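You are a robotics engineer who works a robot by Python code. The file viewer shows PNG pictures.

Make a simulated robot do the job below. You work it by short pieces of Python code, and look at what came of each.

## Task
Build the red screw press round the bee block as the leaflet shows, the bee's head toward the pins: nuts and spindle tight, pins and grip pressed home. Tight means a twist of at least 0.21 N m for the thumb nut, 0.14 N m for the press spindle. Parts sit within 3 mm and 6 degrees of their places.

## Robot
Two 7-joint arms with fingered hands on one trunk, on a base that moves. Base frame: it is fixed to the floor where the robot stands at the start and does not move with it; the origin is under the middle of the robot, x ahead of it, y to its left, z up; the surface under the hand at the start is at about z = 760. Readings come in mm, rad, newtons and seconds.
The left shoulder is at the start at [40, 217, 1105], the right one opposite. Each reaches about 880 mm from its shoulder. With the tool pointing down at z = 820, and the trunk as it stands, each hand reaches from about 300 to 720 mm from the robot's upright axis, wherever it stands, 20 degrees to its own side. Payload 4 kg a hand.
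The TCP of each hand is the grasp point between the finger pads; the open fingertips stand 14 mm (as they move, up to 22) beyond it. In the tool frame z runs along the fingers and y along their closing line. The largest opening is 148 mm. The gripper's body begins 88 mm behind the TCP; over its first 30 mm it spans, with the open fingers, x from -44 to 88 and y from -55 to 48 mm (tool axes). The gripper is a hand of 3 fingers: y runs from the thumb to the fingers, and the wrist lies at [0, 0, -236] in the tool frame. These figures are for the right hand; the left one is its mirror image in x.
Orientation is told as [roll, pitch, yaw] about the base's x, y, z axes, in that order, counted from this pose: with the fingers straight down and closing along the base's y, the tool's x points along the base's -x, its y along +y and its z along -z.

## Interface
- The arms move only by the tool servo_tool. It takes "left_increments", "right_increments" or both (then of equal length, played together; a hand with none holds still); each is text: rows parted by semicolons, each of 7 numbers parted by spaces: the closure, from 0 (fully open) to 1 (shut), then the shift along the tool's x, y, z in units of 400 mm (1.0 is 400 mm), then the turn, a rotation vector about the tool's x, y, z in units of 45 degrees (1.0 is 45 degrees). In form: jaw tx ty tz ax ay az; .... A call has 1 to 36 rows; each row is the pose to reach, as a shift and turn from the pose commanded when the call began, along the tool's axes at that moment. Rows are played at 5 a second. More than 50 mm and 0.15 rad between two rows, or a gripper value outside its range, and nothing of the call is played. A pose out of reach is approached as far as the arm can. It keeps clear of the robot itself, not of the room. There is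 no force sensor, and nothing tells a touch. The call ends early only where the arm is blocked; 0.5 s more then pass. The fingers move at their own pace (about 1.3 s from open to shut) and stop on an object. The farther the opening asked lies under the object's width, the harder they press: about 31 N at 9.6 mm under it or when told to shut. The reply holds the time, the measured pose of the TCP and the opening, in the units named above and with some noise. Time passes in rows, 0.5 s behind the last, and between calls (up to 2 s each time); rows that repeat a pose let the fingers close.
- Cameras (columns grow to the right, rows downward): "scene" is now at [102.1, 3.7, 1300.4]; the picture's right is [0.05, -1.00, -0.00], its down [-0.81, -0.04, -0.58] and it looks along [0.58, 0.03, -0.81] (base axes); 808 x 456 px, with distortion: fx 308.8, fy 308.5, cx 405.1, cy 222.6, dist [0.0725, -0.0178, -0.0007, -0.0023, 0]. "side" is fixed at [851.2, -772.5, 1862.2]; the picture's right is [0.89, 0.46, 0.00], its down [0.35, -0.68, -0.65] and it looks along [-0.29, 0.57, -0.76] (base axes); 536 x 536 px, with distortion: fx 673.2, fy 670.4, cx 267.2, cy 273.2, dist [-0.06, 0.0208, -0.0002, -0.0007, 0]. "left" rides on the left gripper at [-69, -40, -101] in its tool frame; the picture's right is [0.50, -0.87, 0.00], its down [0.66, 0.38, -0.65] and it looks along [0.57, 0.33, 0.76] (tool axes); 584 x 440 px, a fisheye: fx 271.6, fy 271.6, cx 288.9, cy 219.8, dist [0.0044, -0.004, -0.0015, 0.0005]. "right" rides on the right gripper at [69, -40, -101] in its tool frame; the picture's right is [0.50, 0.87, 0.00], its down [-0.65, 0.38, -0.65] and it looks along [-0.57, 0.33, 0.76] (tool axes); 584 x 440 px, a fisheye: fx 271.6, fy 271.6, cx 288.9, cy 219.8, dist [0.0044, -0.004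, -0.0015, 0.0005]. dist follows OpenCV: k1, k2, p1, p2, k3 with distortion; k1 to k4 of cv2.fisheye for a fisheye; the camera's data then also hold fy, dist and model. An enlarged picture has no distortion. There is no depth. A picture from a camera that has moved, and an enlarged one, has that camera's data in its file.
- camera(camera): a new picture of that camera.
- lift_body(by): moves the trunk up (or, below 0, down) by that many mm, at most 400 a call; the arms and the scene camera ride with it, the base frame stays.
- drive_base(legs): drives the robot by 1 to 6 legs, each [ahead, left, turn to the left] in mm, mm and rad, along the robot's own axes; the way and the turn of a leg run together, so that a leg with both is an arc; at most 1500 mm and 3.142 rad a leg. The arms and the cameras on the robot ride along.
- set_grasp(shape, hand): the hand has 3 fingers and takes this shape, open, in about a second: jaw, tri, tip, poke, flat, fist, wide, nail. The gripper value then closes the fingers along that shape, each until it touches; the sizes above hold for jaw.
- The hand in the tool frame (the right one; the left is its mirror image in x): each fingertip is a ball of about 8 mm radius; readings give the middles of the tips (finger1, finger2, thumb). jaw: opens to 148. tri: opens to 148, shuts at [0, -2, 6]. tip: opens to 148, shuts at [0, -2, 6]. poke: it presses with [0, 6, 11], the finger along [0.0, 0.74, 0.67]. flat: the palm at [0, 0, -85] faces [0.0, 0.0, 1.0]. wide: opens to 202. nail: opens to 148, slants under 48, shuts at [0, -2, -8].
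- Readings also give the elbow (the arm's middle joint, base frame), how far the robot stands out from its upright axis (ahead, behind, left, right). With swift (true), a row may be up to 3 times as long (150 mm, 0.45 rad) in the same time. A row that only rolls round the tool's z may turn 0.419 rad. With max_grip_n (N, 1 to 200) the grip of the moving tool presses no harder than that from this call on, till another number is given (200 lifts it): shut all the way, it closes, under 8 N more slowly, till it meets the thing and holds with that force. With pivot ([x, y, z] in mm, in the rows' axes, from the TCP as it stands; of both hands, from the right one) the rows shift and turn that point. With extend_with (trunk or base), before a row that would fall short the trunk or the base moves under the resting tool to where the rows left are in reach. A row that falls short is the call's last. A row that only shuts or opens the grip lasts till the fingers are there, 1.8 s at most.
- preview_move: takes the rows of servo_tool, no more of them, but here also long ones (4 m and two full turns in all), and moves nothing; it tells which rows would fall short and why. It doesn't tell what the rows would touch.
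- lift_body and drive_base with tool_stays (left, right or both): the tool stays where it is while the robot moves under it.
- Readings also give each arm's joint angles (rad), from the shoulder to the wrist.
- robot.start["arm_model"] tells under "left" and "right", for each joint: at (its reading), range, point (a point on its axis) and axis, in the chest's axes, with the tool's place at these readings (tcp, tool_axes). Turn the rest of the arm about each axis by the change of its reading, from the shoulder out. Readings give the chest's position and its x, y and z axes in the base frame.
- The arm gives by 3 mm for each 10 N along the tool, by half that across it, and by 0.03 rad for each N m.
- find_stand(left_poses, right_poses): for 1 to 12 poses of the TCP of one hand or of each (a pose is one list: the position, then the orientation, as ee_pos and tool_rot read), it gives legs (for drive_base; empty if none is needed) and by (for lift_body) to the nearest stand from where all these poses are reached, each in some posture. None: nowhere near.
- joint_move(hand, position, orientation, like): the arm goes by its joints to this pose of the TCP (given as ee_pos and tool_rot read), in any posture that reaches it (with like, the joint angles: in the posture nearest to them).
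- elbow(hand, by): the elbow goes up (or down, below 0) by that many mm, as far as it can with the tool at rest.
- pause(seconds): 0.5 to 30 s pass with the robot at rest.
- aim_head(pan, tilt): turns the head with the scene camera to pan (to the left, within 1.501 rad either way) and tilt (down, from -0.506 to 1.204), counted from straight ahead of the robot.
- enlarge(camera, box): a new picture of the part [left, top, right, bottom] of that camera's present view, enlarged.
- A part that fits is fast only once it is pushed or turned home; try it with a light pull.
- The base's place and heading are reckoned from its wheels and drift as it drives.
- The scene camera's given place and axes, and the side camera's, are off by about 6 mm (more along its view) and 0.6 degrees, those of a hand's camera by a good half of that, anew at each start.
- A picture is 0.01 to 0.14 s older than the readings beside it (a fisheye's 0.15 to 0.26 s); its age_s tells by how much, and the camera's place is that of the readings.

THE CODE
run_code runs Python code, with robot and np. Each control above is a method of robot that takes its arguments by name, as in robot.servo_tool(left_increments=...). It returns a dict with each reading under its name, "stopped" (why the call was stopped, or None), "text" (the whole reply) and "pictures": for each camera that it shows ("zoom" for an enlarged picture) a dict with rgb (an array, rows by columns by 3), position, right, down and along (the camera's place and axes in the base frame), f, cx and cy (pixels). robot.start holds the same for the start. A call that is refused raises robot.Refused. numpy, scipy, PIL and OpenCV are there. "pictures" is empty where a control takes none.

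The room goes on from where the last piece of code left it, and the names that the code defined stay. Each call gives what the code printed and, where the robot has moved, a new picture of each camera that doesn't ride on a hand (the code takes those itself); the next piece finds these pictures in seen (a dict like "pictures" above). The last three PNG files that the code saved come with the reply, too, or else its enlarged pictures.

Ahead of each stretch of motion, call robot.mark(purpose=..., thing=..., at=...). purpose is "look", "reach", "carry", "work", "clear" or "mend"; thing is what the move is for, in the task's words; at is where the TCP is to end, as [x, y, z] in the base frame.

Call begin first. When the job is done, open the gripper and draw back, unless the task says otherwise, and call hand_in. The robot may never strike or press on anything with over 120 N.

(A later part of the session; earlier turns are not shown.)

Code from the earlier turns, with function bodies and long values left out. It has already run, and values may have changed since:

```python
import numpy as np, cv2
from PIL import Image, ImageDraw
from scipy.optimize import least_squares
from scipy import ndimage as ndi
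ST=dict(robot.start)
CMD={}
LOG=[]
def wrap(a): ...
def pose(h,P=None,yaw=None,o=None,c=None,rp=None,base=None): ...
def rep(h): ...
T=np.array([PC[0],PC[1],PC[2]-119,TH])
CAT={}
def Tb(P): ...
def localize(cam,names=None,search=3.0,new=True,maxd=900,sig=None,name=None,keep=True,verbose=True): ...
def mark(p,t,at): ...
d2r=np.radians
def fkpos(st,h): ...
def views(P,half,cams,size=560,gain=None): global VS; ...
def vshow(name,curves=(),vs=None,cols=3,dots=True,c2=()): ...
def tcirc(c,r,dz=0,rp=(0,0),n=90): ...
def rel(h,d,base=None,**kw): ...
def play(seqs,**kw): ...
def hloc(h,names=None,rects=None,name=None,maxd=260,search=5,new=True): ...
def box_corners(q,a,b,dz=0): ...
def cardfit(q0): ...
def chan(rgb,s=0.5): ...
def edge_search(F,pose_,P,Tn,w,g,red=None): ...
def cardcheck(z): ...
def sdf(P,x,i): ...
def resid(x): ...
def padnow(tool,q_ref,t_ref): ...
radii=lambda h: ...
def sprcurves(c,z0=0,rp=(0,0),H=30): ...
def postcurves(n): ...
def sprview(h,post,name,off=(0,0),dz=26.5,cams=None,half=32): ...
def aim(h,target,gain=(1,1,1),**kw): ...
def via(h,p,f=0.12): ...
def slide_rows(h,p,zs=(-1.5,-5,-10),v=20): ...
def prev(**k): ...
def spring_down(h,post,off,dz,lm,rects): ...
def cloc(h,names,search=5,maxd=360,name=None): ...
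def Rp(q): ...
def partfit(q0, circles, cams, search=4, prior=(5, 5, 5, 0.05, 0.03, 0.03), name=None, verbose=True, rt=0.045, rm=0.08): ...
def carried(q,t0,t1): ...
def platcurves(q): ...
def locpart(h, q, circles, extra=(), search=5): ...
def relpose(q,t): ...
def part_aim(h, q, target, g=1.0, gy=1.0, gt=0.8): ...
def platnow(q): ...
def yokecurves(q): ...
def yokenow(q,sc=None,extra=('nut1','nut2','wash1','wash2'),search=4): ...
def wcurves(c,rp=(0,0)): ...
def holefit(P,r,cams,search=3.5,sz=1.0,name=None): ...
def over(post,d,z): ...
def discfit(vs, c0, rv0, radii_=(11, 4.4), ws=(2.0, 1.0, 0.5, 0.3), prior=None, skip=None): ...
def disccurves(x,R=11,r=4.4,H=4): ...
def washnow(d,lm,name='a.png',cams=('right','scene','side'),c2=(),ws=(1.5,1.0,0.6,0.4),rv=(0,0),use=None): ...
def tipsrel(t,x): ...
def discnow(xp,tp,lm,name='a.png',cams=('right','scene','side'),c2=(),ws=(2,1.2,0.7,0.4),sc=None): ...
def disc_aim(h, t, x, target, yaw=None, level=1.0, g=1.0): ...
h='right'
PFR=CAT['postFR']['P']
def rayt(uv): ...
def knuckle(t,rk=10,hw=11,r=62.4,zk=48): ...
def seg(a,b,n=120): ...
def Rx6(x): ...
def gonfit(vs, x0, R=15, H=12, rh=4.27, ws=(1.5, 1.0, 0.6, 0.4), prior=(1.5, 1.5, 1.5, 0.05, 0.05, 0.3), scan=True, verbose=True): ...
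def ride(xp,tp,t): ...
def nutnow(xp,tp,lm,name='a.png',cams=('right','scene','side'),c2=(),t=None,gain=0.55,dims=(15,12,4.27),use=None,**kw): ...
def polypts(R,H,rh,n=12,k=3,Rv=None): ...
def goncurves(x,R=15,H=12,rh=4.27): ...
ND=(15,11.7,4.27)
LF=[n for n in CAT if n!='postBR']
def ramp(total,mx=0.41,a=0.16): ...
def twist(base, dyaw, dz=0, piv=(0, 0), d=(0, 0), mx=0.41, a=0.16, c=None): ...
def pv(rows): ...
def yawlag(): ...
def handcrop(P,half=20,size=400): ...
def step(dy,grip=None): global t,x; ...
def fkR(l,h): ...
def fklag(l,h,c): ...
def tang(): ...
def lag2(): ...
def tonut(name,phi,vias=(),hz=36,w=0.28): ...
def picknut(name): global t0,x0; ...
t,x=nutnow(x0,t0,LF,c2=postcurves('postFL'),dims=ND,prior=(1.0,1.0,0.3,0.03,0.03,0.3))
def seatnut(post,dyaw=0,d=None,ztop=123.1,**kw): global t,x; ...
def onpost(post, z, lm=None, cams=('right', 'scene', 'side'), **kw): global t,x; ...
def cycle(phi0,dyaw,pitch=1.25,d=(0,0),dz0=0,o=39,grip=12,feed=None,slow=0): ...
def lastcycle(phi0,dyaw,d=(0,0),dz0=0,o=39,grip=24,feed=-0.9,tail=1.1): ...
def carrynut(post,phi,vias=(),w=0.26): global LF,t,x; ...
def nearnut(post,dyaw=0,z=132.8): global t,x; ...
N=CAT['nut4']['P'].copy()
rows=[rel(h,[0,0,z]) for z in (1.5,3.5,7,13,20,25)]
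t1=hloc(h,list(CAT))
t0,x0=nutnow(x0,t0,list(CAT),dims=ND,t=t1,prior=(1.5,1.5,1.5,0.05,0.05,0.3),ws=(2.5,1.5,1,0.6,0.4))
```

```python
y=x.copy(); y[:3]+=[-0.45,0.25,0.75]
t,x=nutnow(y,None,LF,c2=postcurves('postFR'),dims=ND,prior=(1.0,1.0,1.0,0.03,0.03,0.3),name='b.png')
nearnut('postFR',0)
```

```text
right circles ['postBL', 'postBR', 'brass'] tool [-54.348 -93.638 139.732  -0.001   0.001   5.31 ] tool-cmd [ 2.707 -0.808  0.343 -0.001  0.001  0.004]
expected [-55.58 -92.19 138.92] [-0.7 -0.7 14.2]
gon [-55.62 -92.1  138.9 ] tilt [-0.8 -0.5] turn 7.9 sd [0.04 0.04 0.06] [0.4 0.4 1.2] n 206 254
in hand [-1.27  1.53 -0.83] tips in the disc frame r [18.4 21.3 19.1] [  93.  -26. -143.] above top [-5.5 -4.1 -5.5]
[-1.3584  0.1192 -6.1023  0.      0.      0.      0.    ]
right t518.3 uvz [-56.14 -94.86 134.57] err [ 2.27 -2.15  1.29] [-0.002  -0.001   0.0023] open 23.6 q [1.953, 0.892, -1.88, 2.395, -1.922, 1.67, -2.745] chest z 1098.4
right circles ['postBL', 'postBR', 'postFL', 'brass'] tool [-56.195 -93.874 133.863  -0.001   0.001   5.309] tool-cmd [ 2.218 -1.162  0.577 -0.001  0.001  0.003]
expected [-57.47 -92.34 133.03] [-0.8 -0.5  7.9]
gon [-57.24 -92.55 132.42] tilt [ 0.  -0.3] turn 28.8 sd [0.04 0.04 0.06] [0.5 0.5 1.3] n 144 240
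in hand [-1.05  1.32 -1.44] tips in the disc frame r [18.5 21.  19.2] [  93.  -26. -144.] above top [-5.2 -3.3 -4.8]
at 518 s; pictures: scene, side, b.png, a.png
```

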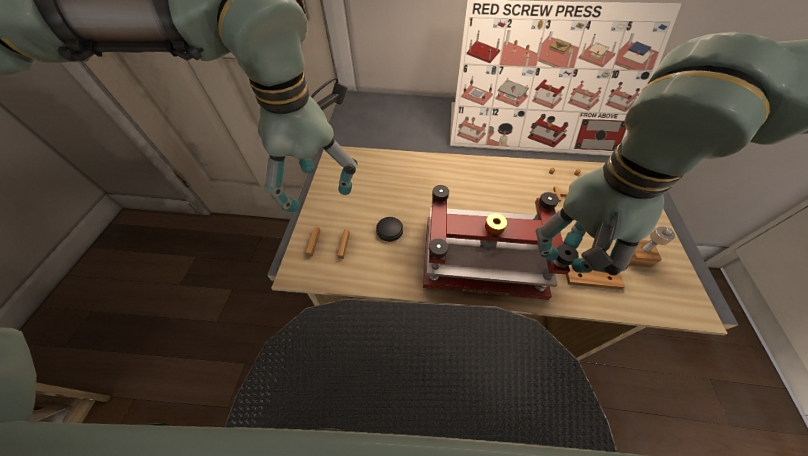

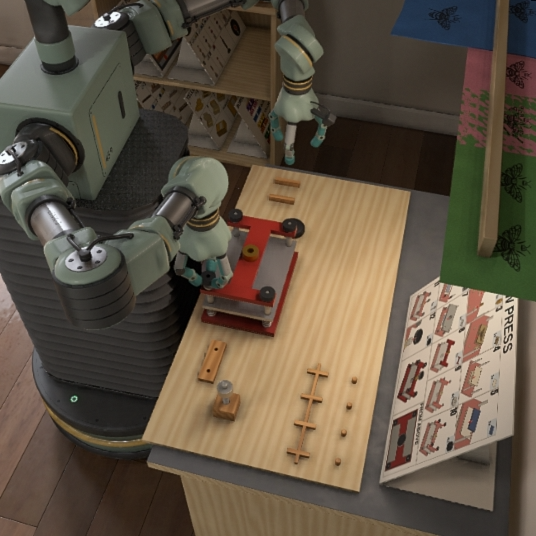

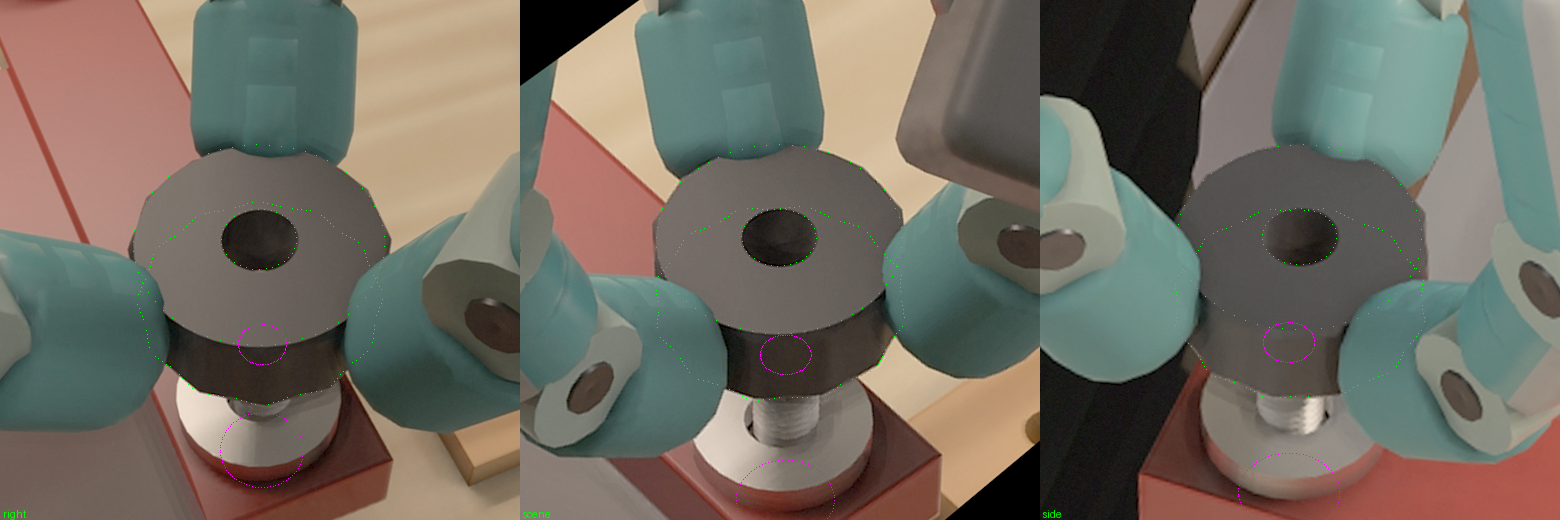

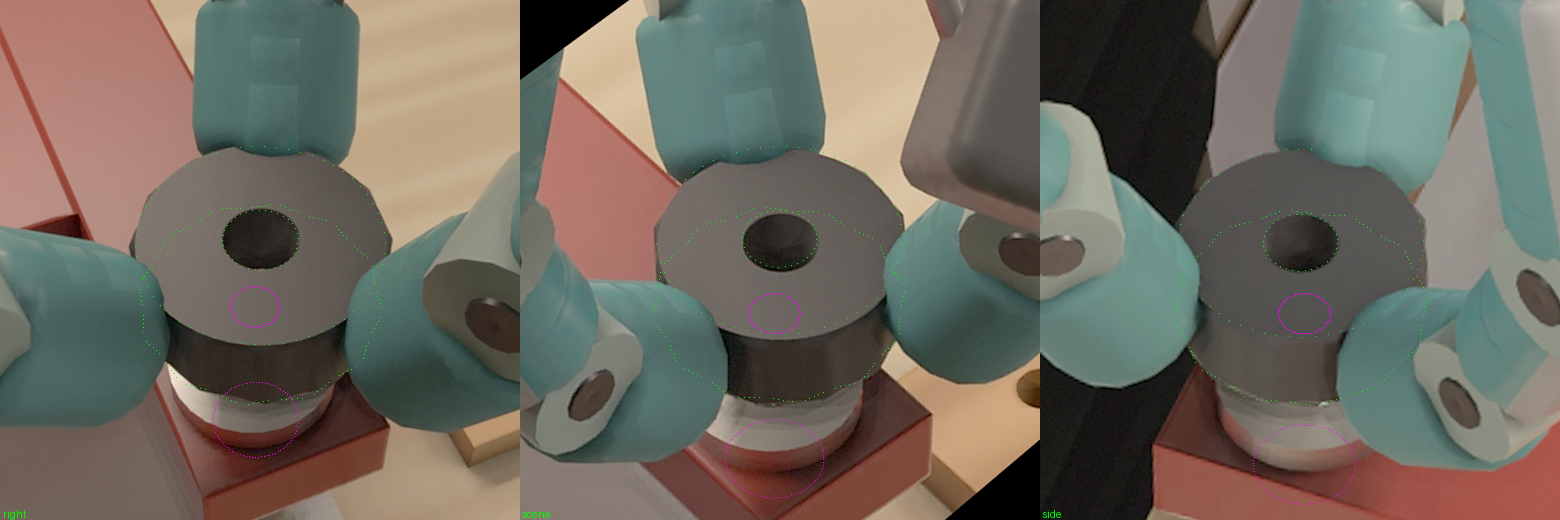

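```python
seatnut('postFR',0,prior=(1,1,1,0.03,0.03,0.3))
```

```text
rows {'right': 8} ok
right t519.9 uvz [-56.51 -93.34 125.47] err [ 1.64 -1.19  1.51] [-0.001  -0.001   0.0023] open 23.6 q [1.932, 0.89, -1.888, 2.398, -1.944, 1.656, -2.73] chest z 1098.4
[20.0, 20.0, 19.3]
right circles ['postBL', 'brass'] tool [-55.886 -93.226 124.695  -0.     -0.001   5.308] tool-cmd [ 2.264 -1.08   0.733 -0.    -0.001  0.002]
expected [-56.93 -91.9  123.25] [-0.  -0.3 28.8]
gon [-57.   -92.   123.94] tilt [-0.4 -0.7] turn 9.9 sd [0.05 0.04 0.06] [0.4 0.4 1.2] n 188 255
in hand [-1.11  1.23 -0.75] tips in the disc frame r [18.7 21.5 19.1] [  93.  -27. -144.] above top [-5.7 -4.2 -5.5]
at 520 s; pictures: scene, side, a.png
```

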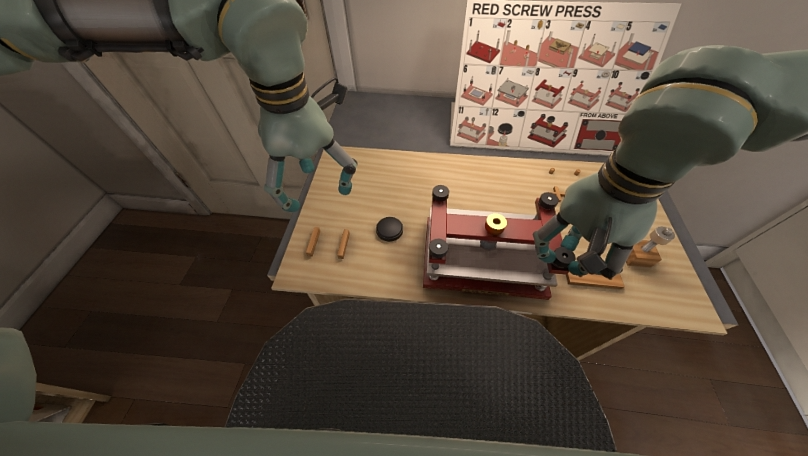

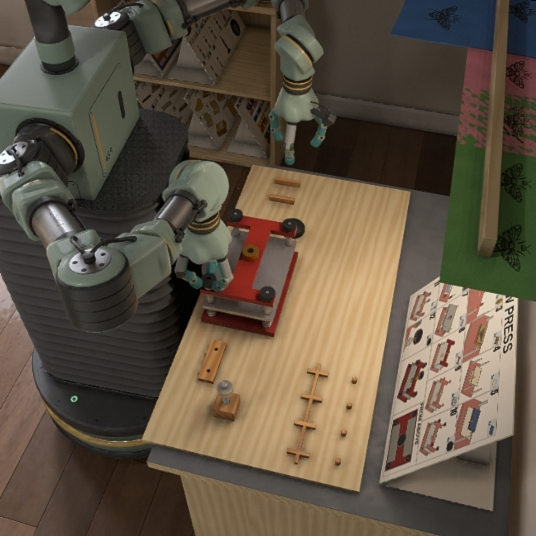

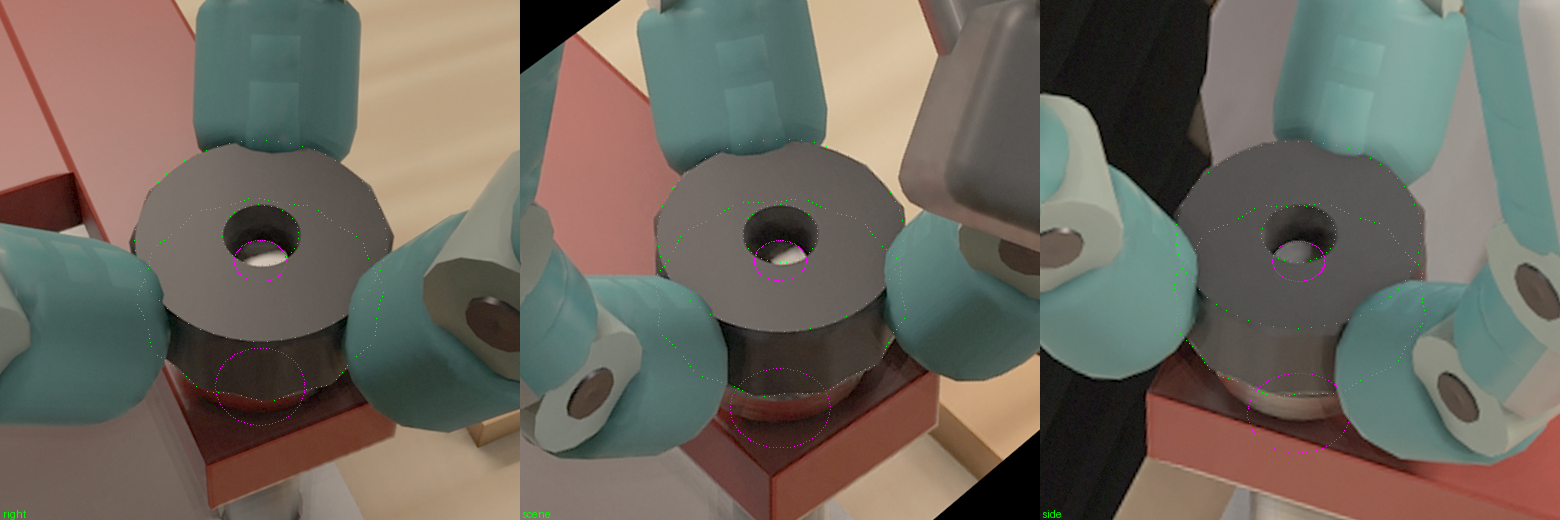

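```python
rows=twist(CMD[h],-5.55,-1.1,(x[:2]-t[:2])*0.85,a=0.18); prev(right=rows)
mark('work','thumb nut',rows[-1]); play({h:rows}); rep(h); print(radii(h),lag2(),tang(),Tb(ST['right_elbow']) if 'right_elbow' in ST else [k for k in ST if 'elbow' in k])
onpost('postFR',122.9)
```

```text
rows {'right': 16} ok
right t523.7 uvz [-55.9  -91.63 124.27] err [ 1.79 -0.38  1.41] [ 0.002   0.     -0.0029] open 24.1 q [1.316, 0.859, -1.117, 2.393, -2.391, 2.377, 2.478] chest z 1098.7
[20.5, 18.1, 20.1] (-0.0045, -0.0029) [-0.7 -0.2 -0.7] [ -93.7908 -353.7976  274.6747]
gon [-56.98 -91.98 122.91] tilt [0.1 0. ] turn 27.3 sd [0.04 0.04 0.08] [0.2 0.3 1.2] n 94 140
right circles ['_hole', 'postBR', 'postFL', 'hold1', 'hold2', 'brass'] tool [-55.231 -91.623 123.155   0.002   0.002  -0.238] tool-cmd [ 2.461 -0.376  0.294  0.002  0.002  0.006]
in hand [-1.75 -0.35 -0.24] tips in the disc frame r [19.5 19.9 19.5] [134.  16. -97.] above top [-4.5 -4.6 -5.5]
at 524 s; pictures: scene, side, a.png
```

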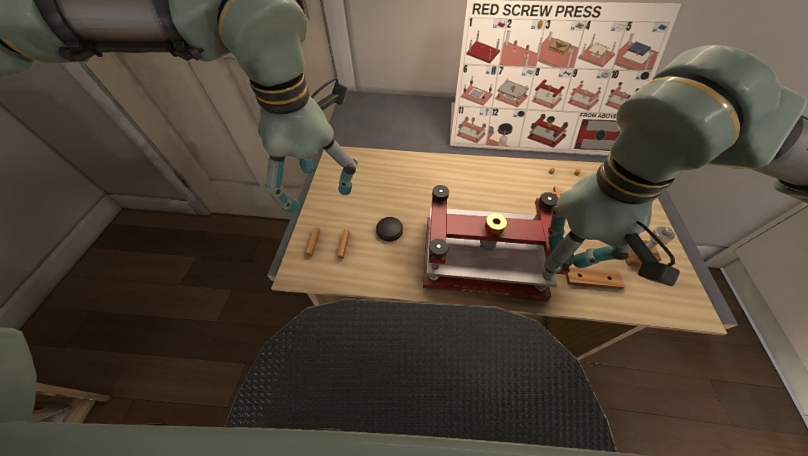

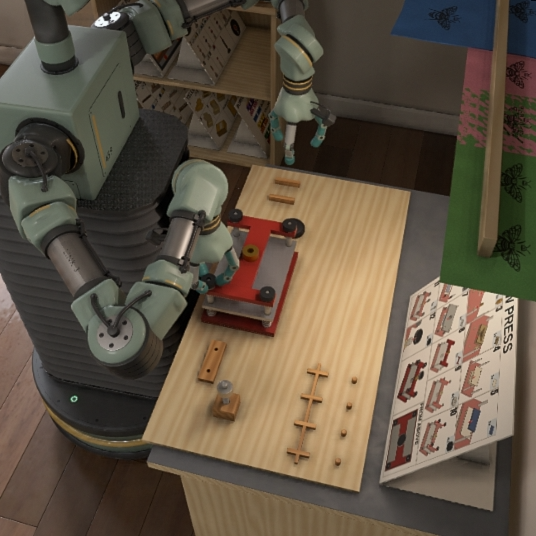

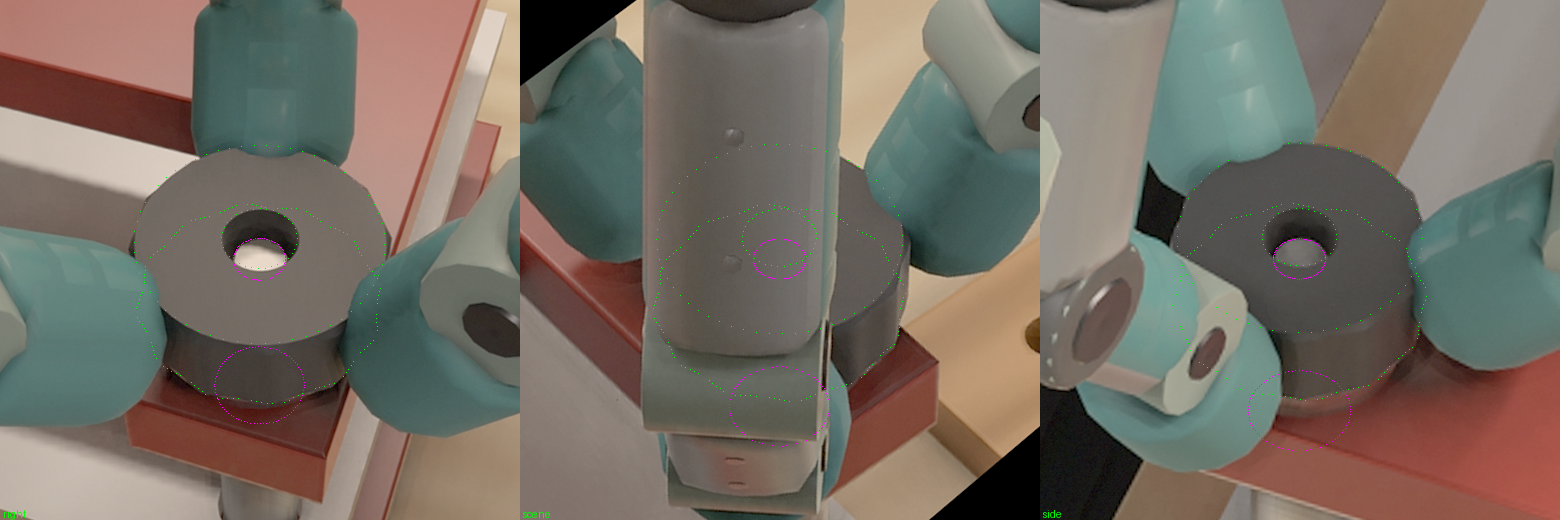

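```python
mark('work','thumb nut',CMD[h]+[0,0,-2.3,0,0,0,0])
cycle(d2r(301),-5.5,d=(-1.4,-0.1),dz0=1.1)
cycle(d2r(301),-5.5)
cycle(d2r(301),-5.5)
onpost('postFR',119.6)
```

```text
right t532.5 uvz [-58.02 -92.78 121.97] err [ 1.07 -1.43 -0.89] [ 0.     -0.002  -0.0015] open 24.4 q [1.316, 0.864, -1.126, 2.407, -2.389, 2.367, 2.494] chest z 1101.4
[20.3, 21.1, 19.2] lag (-0.0024, -0.0015) aside [0.1 0.7 0. ]
right t541.9 uvz [-55.97 -91.92 122.57] err [ 3.12 -0.58  0.8 ] [0.003  0.003  0.0025] open 26.7 q [1.321, 0.862, -1.134, 2.4, -2.379, 2.353, 2.496] chest z 1101.2
[19.6, 21.0, 20.9] lag (0.0019, 0.0025) aside [-0.1  0.2 -0.5]
right t550.7 uvz [-57.51 -92.79 120.87] err [ 1.58 -1.45  0.2 ] [ 0.003  -0.004  -0.0015] open 27.2 q [1.344, 0.873, -1.161, 2.403, -2.358, 2.325, 2.519] chest z 1099.5
[19.6, 21.0, 18.8] lag (-0.005, -0.0015) aside [ 0.8  0.2 -0.3]
gon [-56.98 -91.98 119.67] tilt [ 0.1 -0. ] turn 10.5 sd [0.04 0.04 0.08] [0.2 0.3 1.1] n 99 139
right circles ['_hole', 'postBR', 'postFL', 'hold1', 'hold2', 'brass'] tool [-56.876 -91.994 120.827   0.     -0.002  -0.233] tool-cmd [ 2.216 -0.648  0.148  0.    -0.002  0.013]
in hand [-0.11  0.01 -1.15] tips in the disc frame r [19.5 21.1 18.8] [ 134.   16. -102.] above top [-3.8 -4.1 -3.3]
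at 551 s; pictures: scene, side, a.png
```

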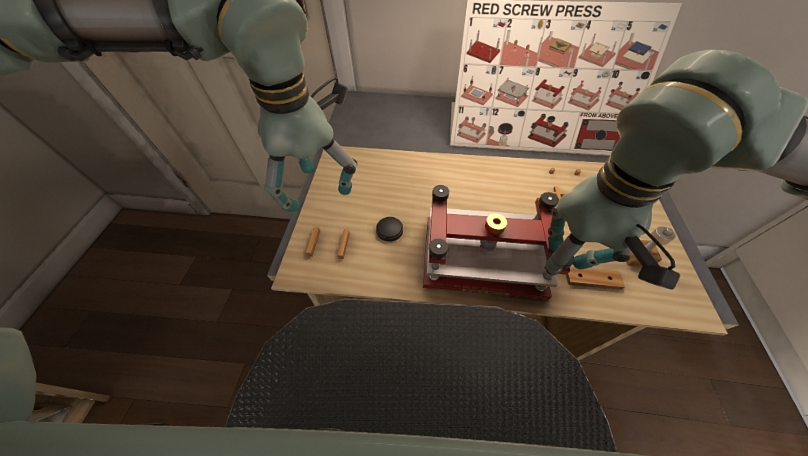

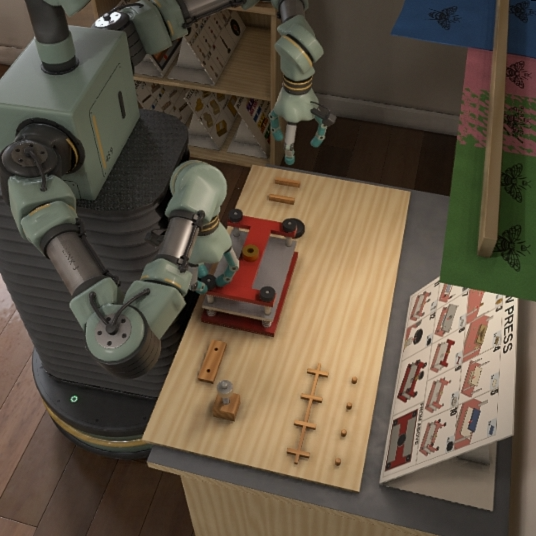

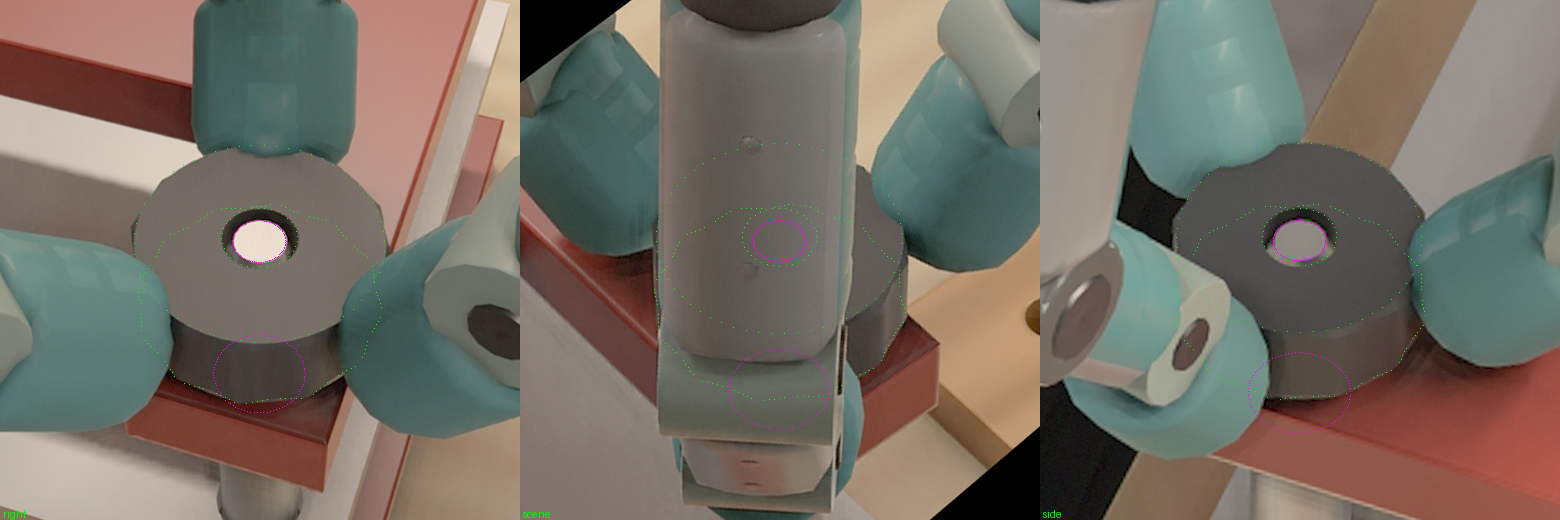

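```python
mark('work','thumb nut',CMD[h]+[0,0,-0.9,0,0,0,0])
lastcycle(d2r(301),-5.3,dz0=0.0)
onpost('postFR',118.7)
```

```text
right t559.5 uvz [-57.25 -93.88 118.97] err [ 1.84 -2.53 -0.8 ] [ 0.003  -0.002   0.0035] open 24.4 q [1.37, 0.881, -1.187, 2.403, -2.327, 2.288, 2.334] chest z 1096.0
[18.8, 20.6, 17.6] lag (0.0022, 0.0035) aside [-5.5 -8.1  0.4]
gon [-56.99 -91.95 118.76] tilt [ 0.1 -0. ] turn 5.6 sd [0.03 0.04 0.06] [0.2 0.2 1.2] n 122 153
right circles ['_hole', 'postBR', 'postFL', 'hold1', 'hold2', 'brass'] tool [-56.598 -92.925 118.804   0.003  -0.001  -0.04 ] tool-cmd [ 2.493 -1.579 -0.975  0.003 -0.001  0.007]
in hand [-0.39  0.98 -0.04] tips in the disc frame r [18.2 20.1 18.6] [167.  48. -92.] above top [-4.3 -4.1 -4.7]
at 559 s; pictures: scene, side, a.png
```

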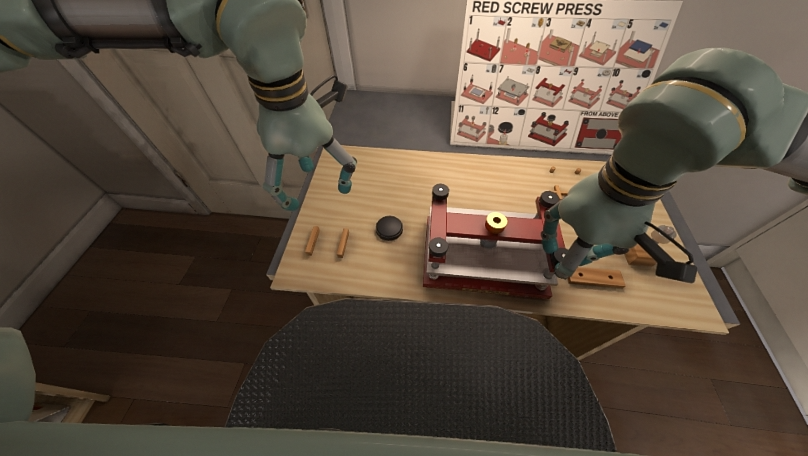

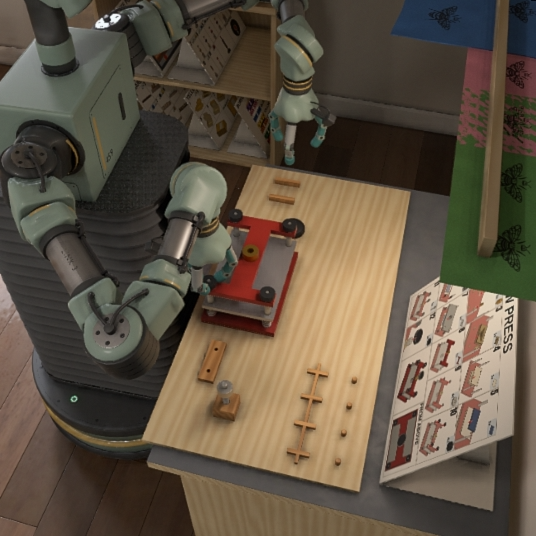

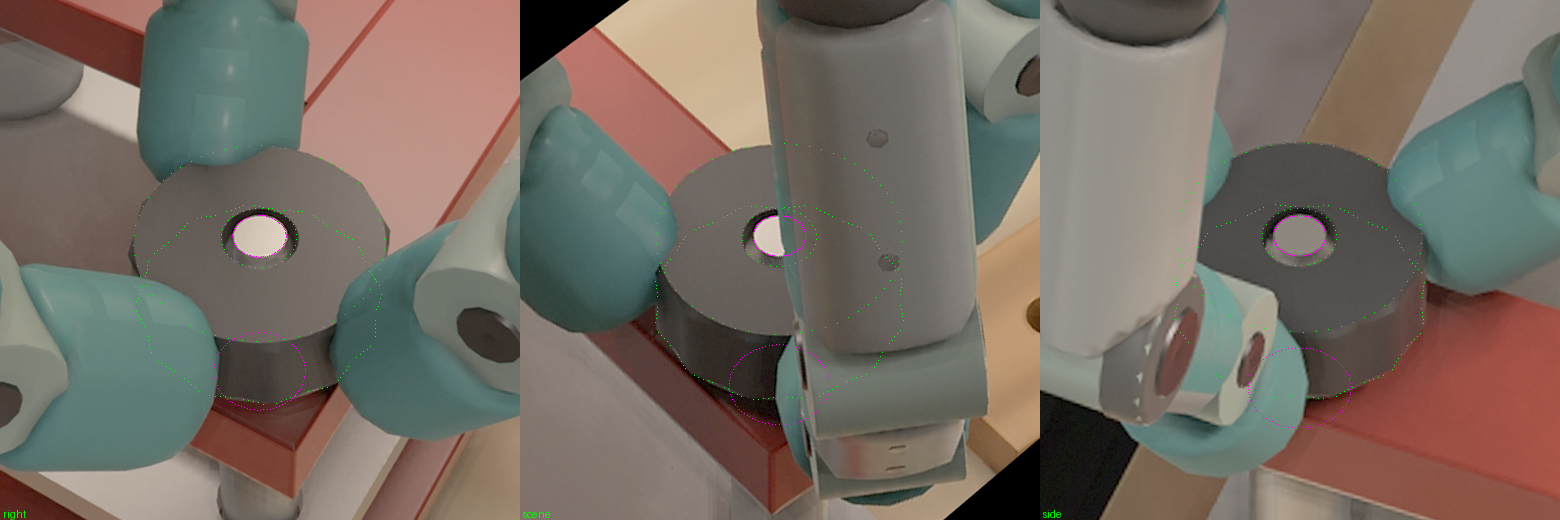

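```python
po=pose(h,o=42); mark('clear','thumb nut',po); play({h:[po]}); rep(h)
t2=cloc(h,['postBR','postFL','hold1','hold2','brass','postFR'])
prevl=None
for i,l in enumerate(LOG):
    if l['clock']>385 and 'cmd' in l:
        c=l['cmd'][h]
        if prevl is not None and np.allclose(c[:6],prevl['cmd'][h][:6]) and c[6]<0.9:
            a,b=prevl,l
            print(l['clock'],'fk %.4f -> %.4f'%(fklag(a,h,c)[2],fklag(b,h,c)[2]),'read %.4f -> %.4f'%tuple(wrap(k[h+'_tool_rot'][2]-T[3]-c[5]) for k in(a,b)),'q7',a[h+'_joint angles'][6],b[h+'_joint angles'][6],'pos',(fkpos(b,h)-fkpos(a,h)).round(2))
        prevl=l
views(PFR-[0,0,4],30,['right','scene','side'],size=520,gain=0.55); y=gonfit(VS,np.r_[PFR[:2],118.7,0,0,0],*ND,ws=(1,0.6,0.4),prior=(0.1,0.1,0.7,0.005,0.005,0.3)); vshow('a.png',goncurves(y,*ND))
```

```text
right t561.1 uvz [-58.02 -92.78 120.37] err [ 1.07 -1.43  0.6 ] [0.003  0.     0.0005] open 42.7 q [1.374, 0.88, -1.183, 2.402, -2.323, 2.292, 2.337] chest z 1095.8
right circles ['postBR', 'postFL', 'hold1', 'hold2', 'brass', 'postFR'] tool [-56.649 -91.781 120.961   0.004  -0.001  -0.047] tool-cmd [ 2.443 -0.434  1.182  0.004 -0.001 -0.   ]
393.8 fk 0.0089 -> -0.0017 read 0.0076 -> -0.0014 q7 2.559 2.567 pos [-0.94  0.24  0.4 ]
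447.4 fk 0.0094 -> 0.0002 read 0.0099 -> -0.0001 q7 2.363 2.37 pos [-2.    0.65  0.49]
504.0 fk 0.0068 -> 0.0027 read 0.0044 -> 0.0024 q7 2.321 2.325 pos [-0.74  1.34  0.51]
561.1 fk 0.0022 -> -0.0023 read 0.0035 -> 0.0005 q7 2.334 2.337 pos [-1.96  1.6   2.18]
gon [-56.99 -91.92 118.83] tilt [ 0.1 -0.1] turn 8.4 sd [0.04 0.04 0.06] [0.2 0.2 0.9] n 225 307
at 561 s; pictures: scene, side, a.png
```

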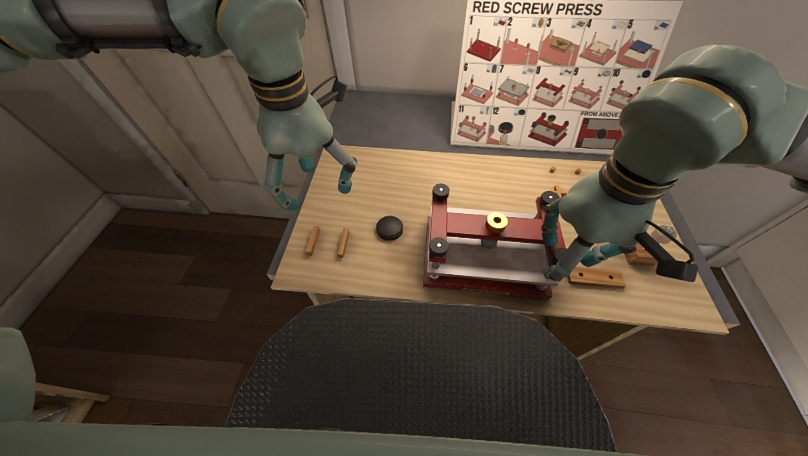

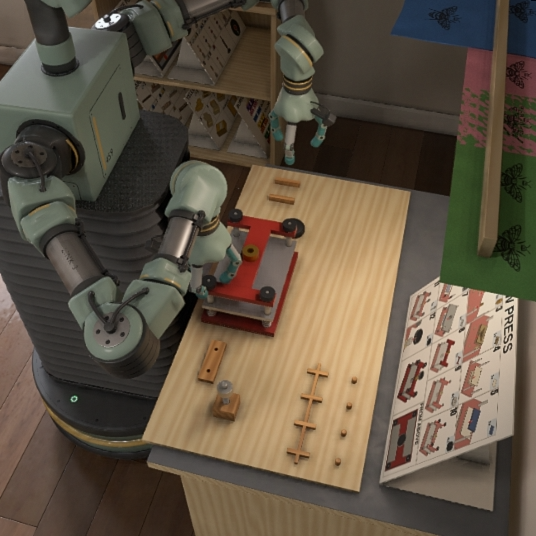

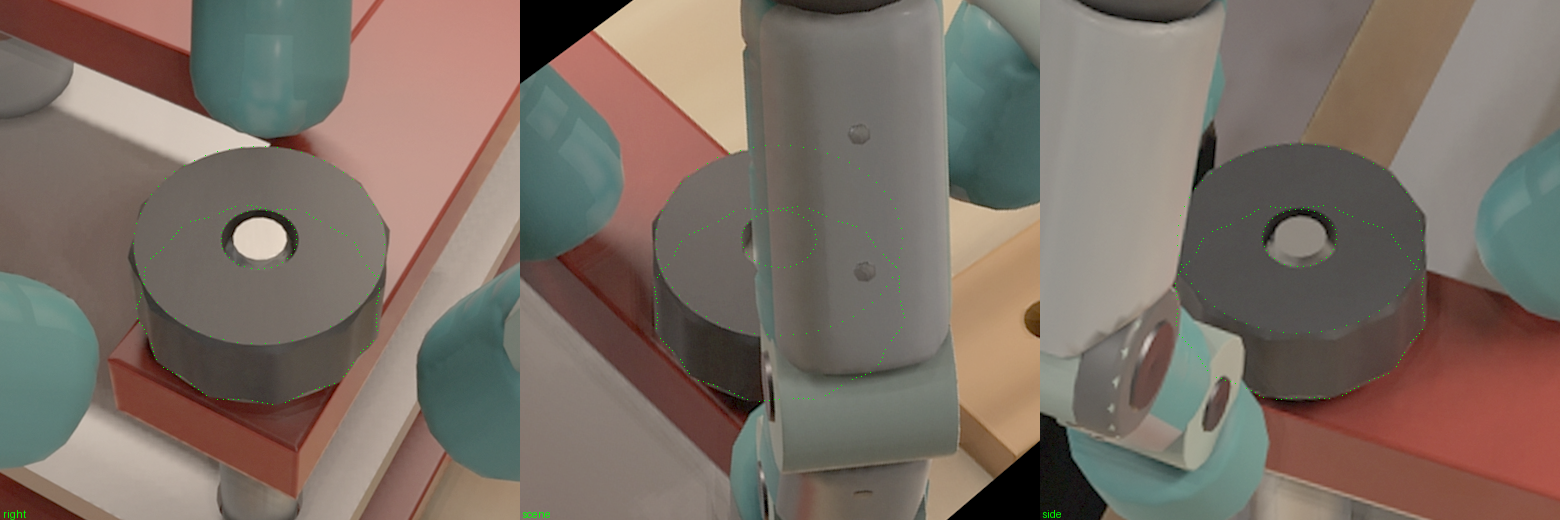

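```python
src='''
def lobes(P,cams,R=15,zt=-0.6,name=None,verbose=True):
    # turn of a 12-lobed knob (modulo 30 degrees) from the outline of its far upper rim
    out=[]; ims=[]
    for cam in cams:
        v=views(np.array(P)+[0,0,zt],R+4,[cam],size=640,gain=0.6)[0]; p=v.pose()[0]; az=np.arctan2(p[1]-P[1],p[0]-P[0])
        th=az+np.pi+np.radians(np.arange(-88,88.1,0.75)); rs=np.arange(R-1.7,R+0.9,0.03)
        Q=np.stack([P[0]+rs[None]*np.cos(th)[:,None],P[1]+rs[None]*np.sin(th)[:,None],np.full((len(th),len(rs)),P[2]+zt)],-1); uv=v.proj(Q)
        g=ndi.gaussian_filter(v.rgb.astype(np.float32),(1.2,1.2,0)); pr=np.stack([ndi.map_coordinates(g[...,i],[uv[...,1],uv[...,0]],order=1) for i in range(3)],-1)
        d=np.linalg.norm(ndi.gaussian_filter1d(pr,2,axis=1,order=1),axis=2); j=d.argmax(1); r=rs[j]
        ok=(d.max(1)>0.8)&(j>2)&(j<len(rs)-3)&~((pr[...,1]>pr[...,0]*1.15)&(pr[...,1]>pr[...,2]*0.95)).any(1)
        if ok.sum()<50: continue
        a=th[ok]; A=np.stack([a*0+1,np.cos(a),np.sin(a),np.cos(12*a),np.sin(12*a)],1)
        o=least_squares(lambda c:A@c-r[ok],[R-0.5,0,0,0,0],loss='cauchy',f_scale=0.08); c=o.x; amp=np.hypot(c[3],c[4]); ph=np.degrees(np.arctan2(c[4],c[3]))/12%30
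        out.append((cam,round(float(ph),1),round(float(amp),2),round(float(np.median(np.abs(o.fun))),3),int(ok.sum())))
    if verbose: print('lobes',out)
    return out
'''
open('/workdir/runs/start0/tk18.py','w').write(src); exec(src)
LB0={}
for n in ('postFR','postBR','postBL','postFL'):
    print(n,end=' '); LB0[n]=lobes(np.r_[CAT[n]['P'][:2],118.72],['right','scene','side'] if n=='postFR' else ['scene','side'])
```

```text
postFR lobes [('right', 9.4, 0.04, 0.037, 232), ('scene', 8.4, 0.14, 0.054, 98), ('side', 7.9, 0.07, 0.067, 223)]
postBR lobes [('scene', 26.3, 0.03, 0.039, 214), ('side', 25.1, 0.14, 0.057, 235)]
postBL lobes [('scene', 7.7, 0.1, 0.052, 235), ('side', 7.4, 0.11, 0.07, 197)]
postFL lobes [('scene', 25.4, 0.1, 0.065, 235), ('side', 26.4, 0.08, 0.048, 235)]
at 561 s; pictures: 5162_zoom.png, 5163_zoom.png, 5164_zoom.png
```

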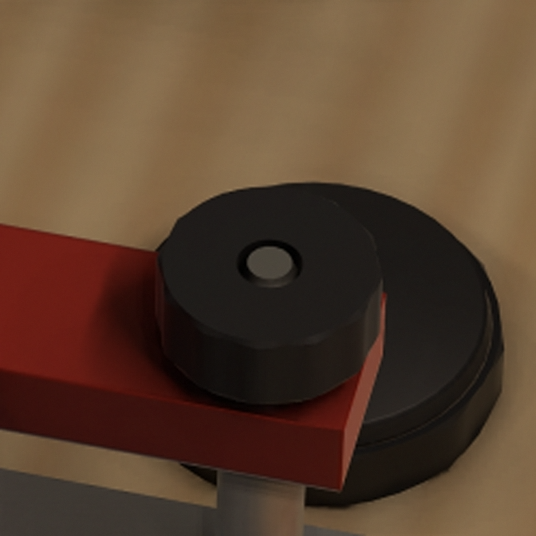

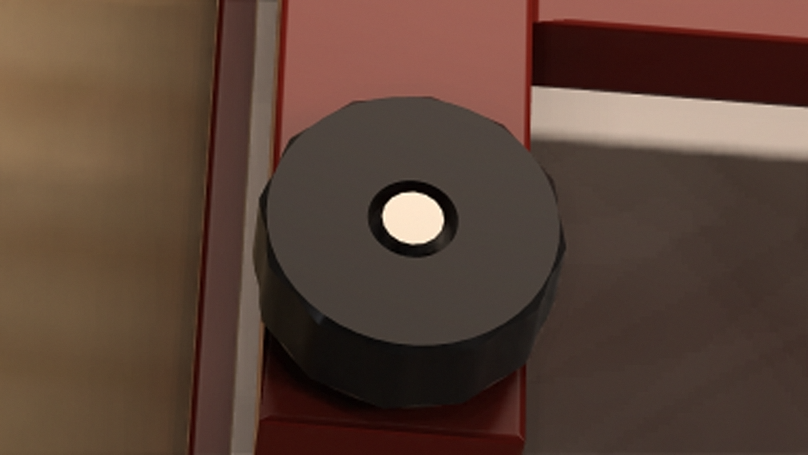

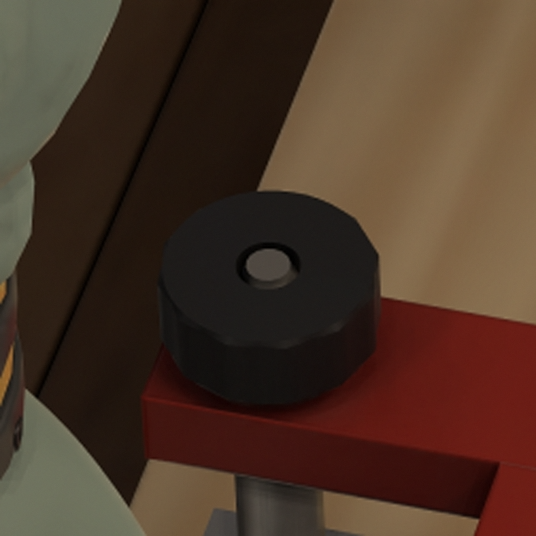

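```python
mark('work','thumb nut',CMD[h])
p=rel(h,[-0.3,-0.2,-0.8]); pc=pose(h,c=1,base=p)
rows=[p,pc]+twist(pc,-0.2,0,mx=0.08,a=0.06)+[None]; rows[-1]=rows[-2].copy()
play({h:rows},max_grip_n=31); print(radii(h),'lag',lag2(),'aside',tang(),'q7',ST[h+'_joint angles'][6])
LFR=['postBR','postFL','hold1','hold2','brass','postFR']; t=cloc(h,LFR); localize('scene',list(CAT),verbose=False); lobes(np.r_[PFR[:2],118.72],['right','scene','side'])
views(PFR-[0,0,4],30,['right','scene','side'],size=520,gain=0.55); vshow('a.png')
```

```text
[20.0, 19.5, 17.1] lag (0.0092, 0.0095) aside [-4.2 -2.7 -0.8] q7 2.501
right circles ['postFL', 'hold1', 'hold2', 'brass', 'postFR'] tool [-55.566 -93.414 118.378   0.005   0.     -0.238] tool-cmd [ 3.826 -1.867 -0.601  0.005  0.     0.009]
lobes [('right', 7.2, 0.07, 0.049, 139), ('side', 6.8, 0.03, 0.041, 109)]
at 564 s; pictures: scene, side, a.png
```

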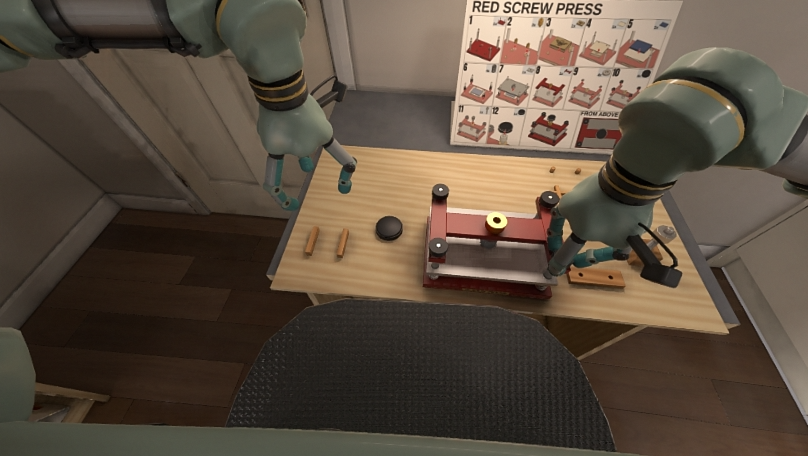

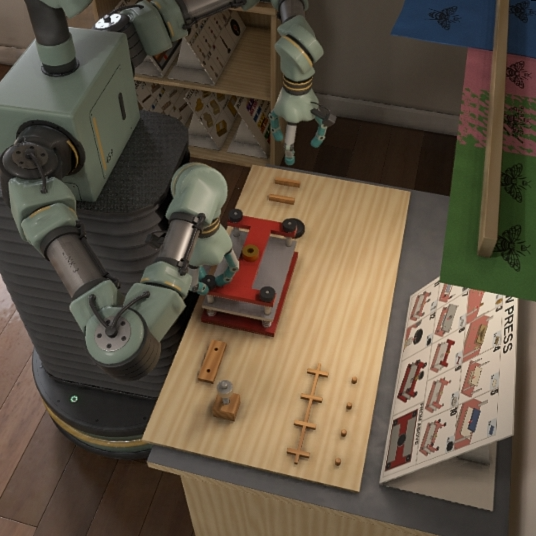

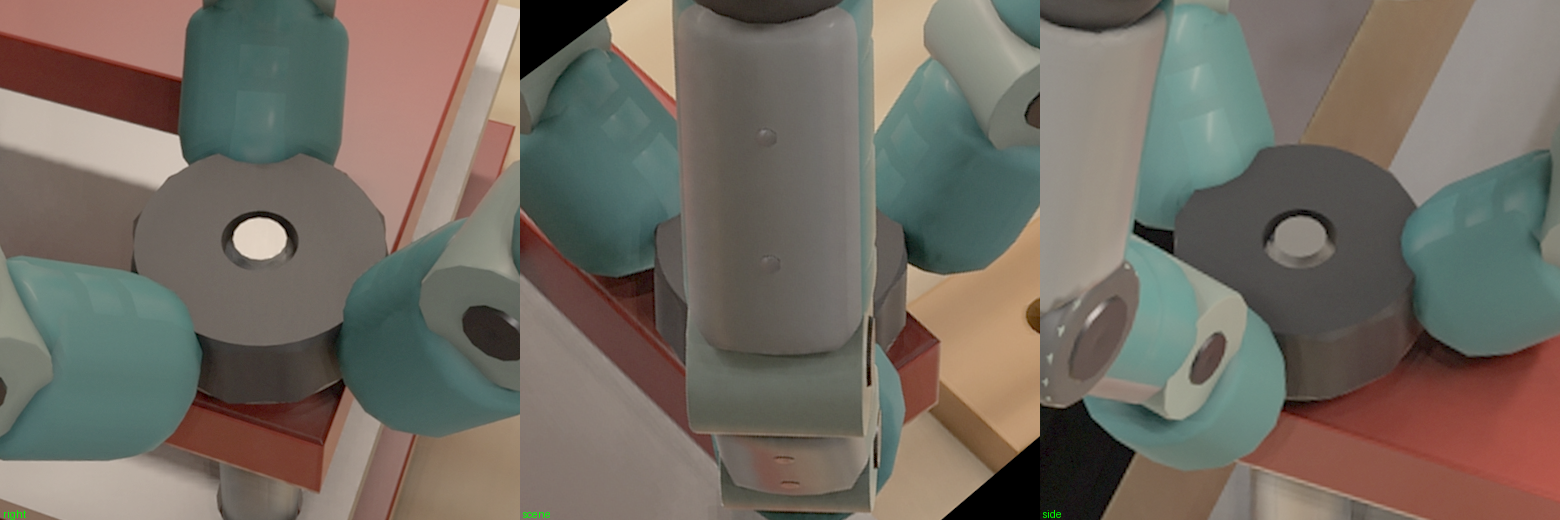

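```python
r=robot.enlarge(camera='scene',box=[452,105,545,152]); Image.fromarray(r['pictures']['zoom']['rgb']).resize((1400,707),Image.LANCZOS).save('a.png')
r=robot.enlarge(camera='scene',box=[520,108,610,155]); Image.fromarray(r['pictures']['zoom']['rgb']).resize((1350,705),Image.LANCZOS).save('b.png')
SP=np.array([30,-285,82.]); views([30,-285,55],50,['scene','side'],size=700,gain=0.8); vshow('c.png',[tcirc(SP,14),tcirc(SP,14,-16),tcirc(SP,4,10),tcirc(SP,6,-52)])
```

```text
at 564 s; pictures: a.png, b.png, c.png
```

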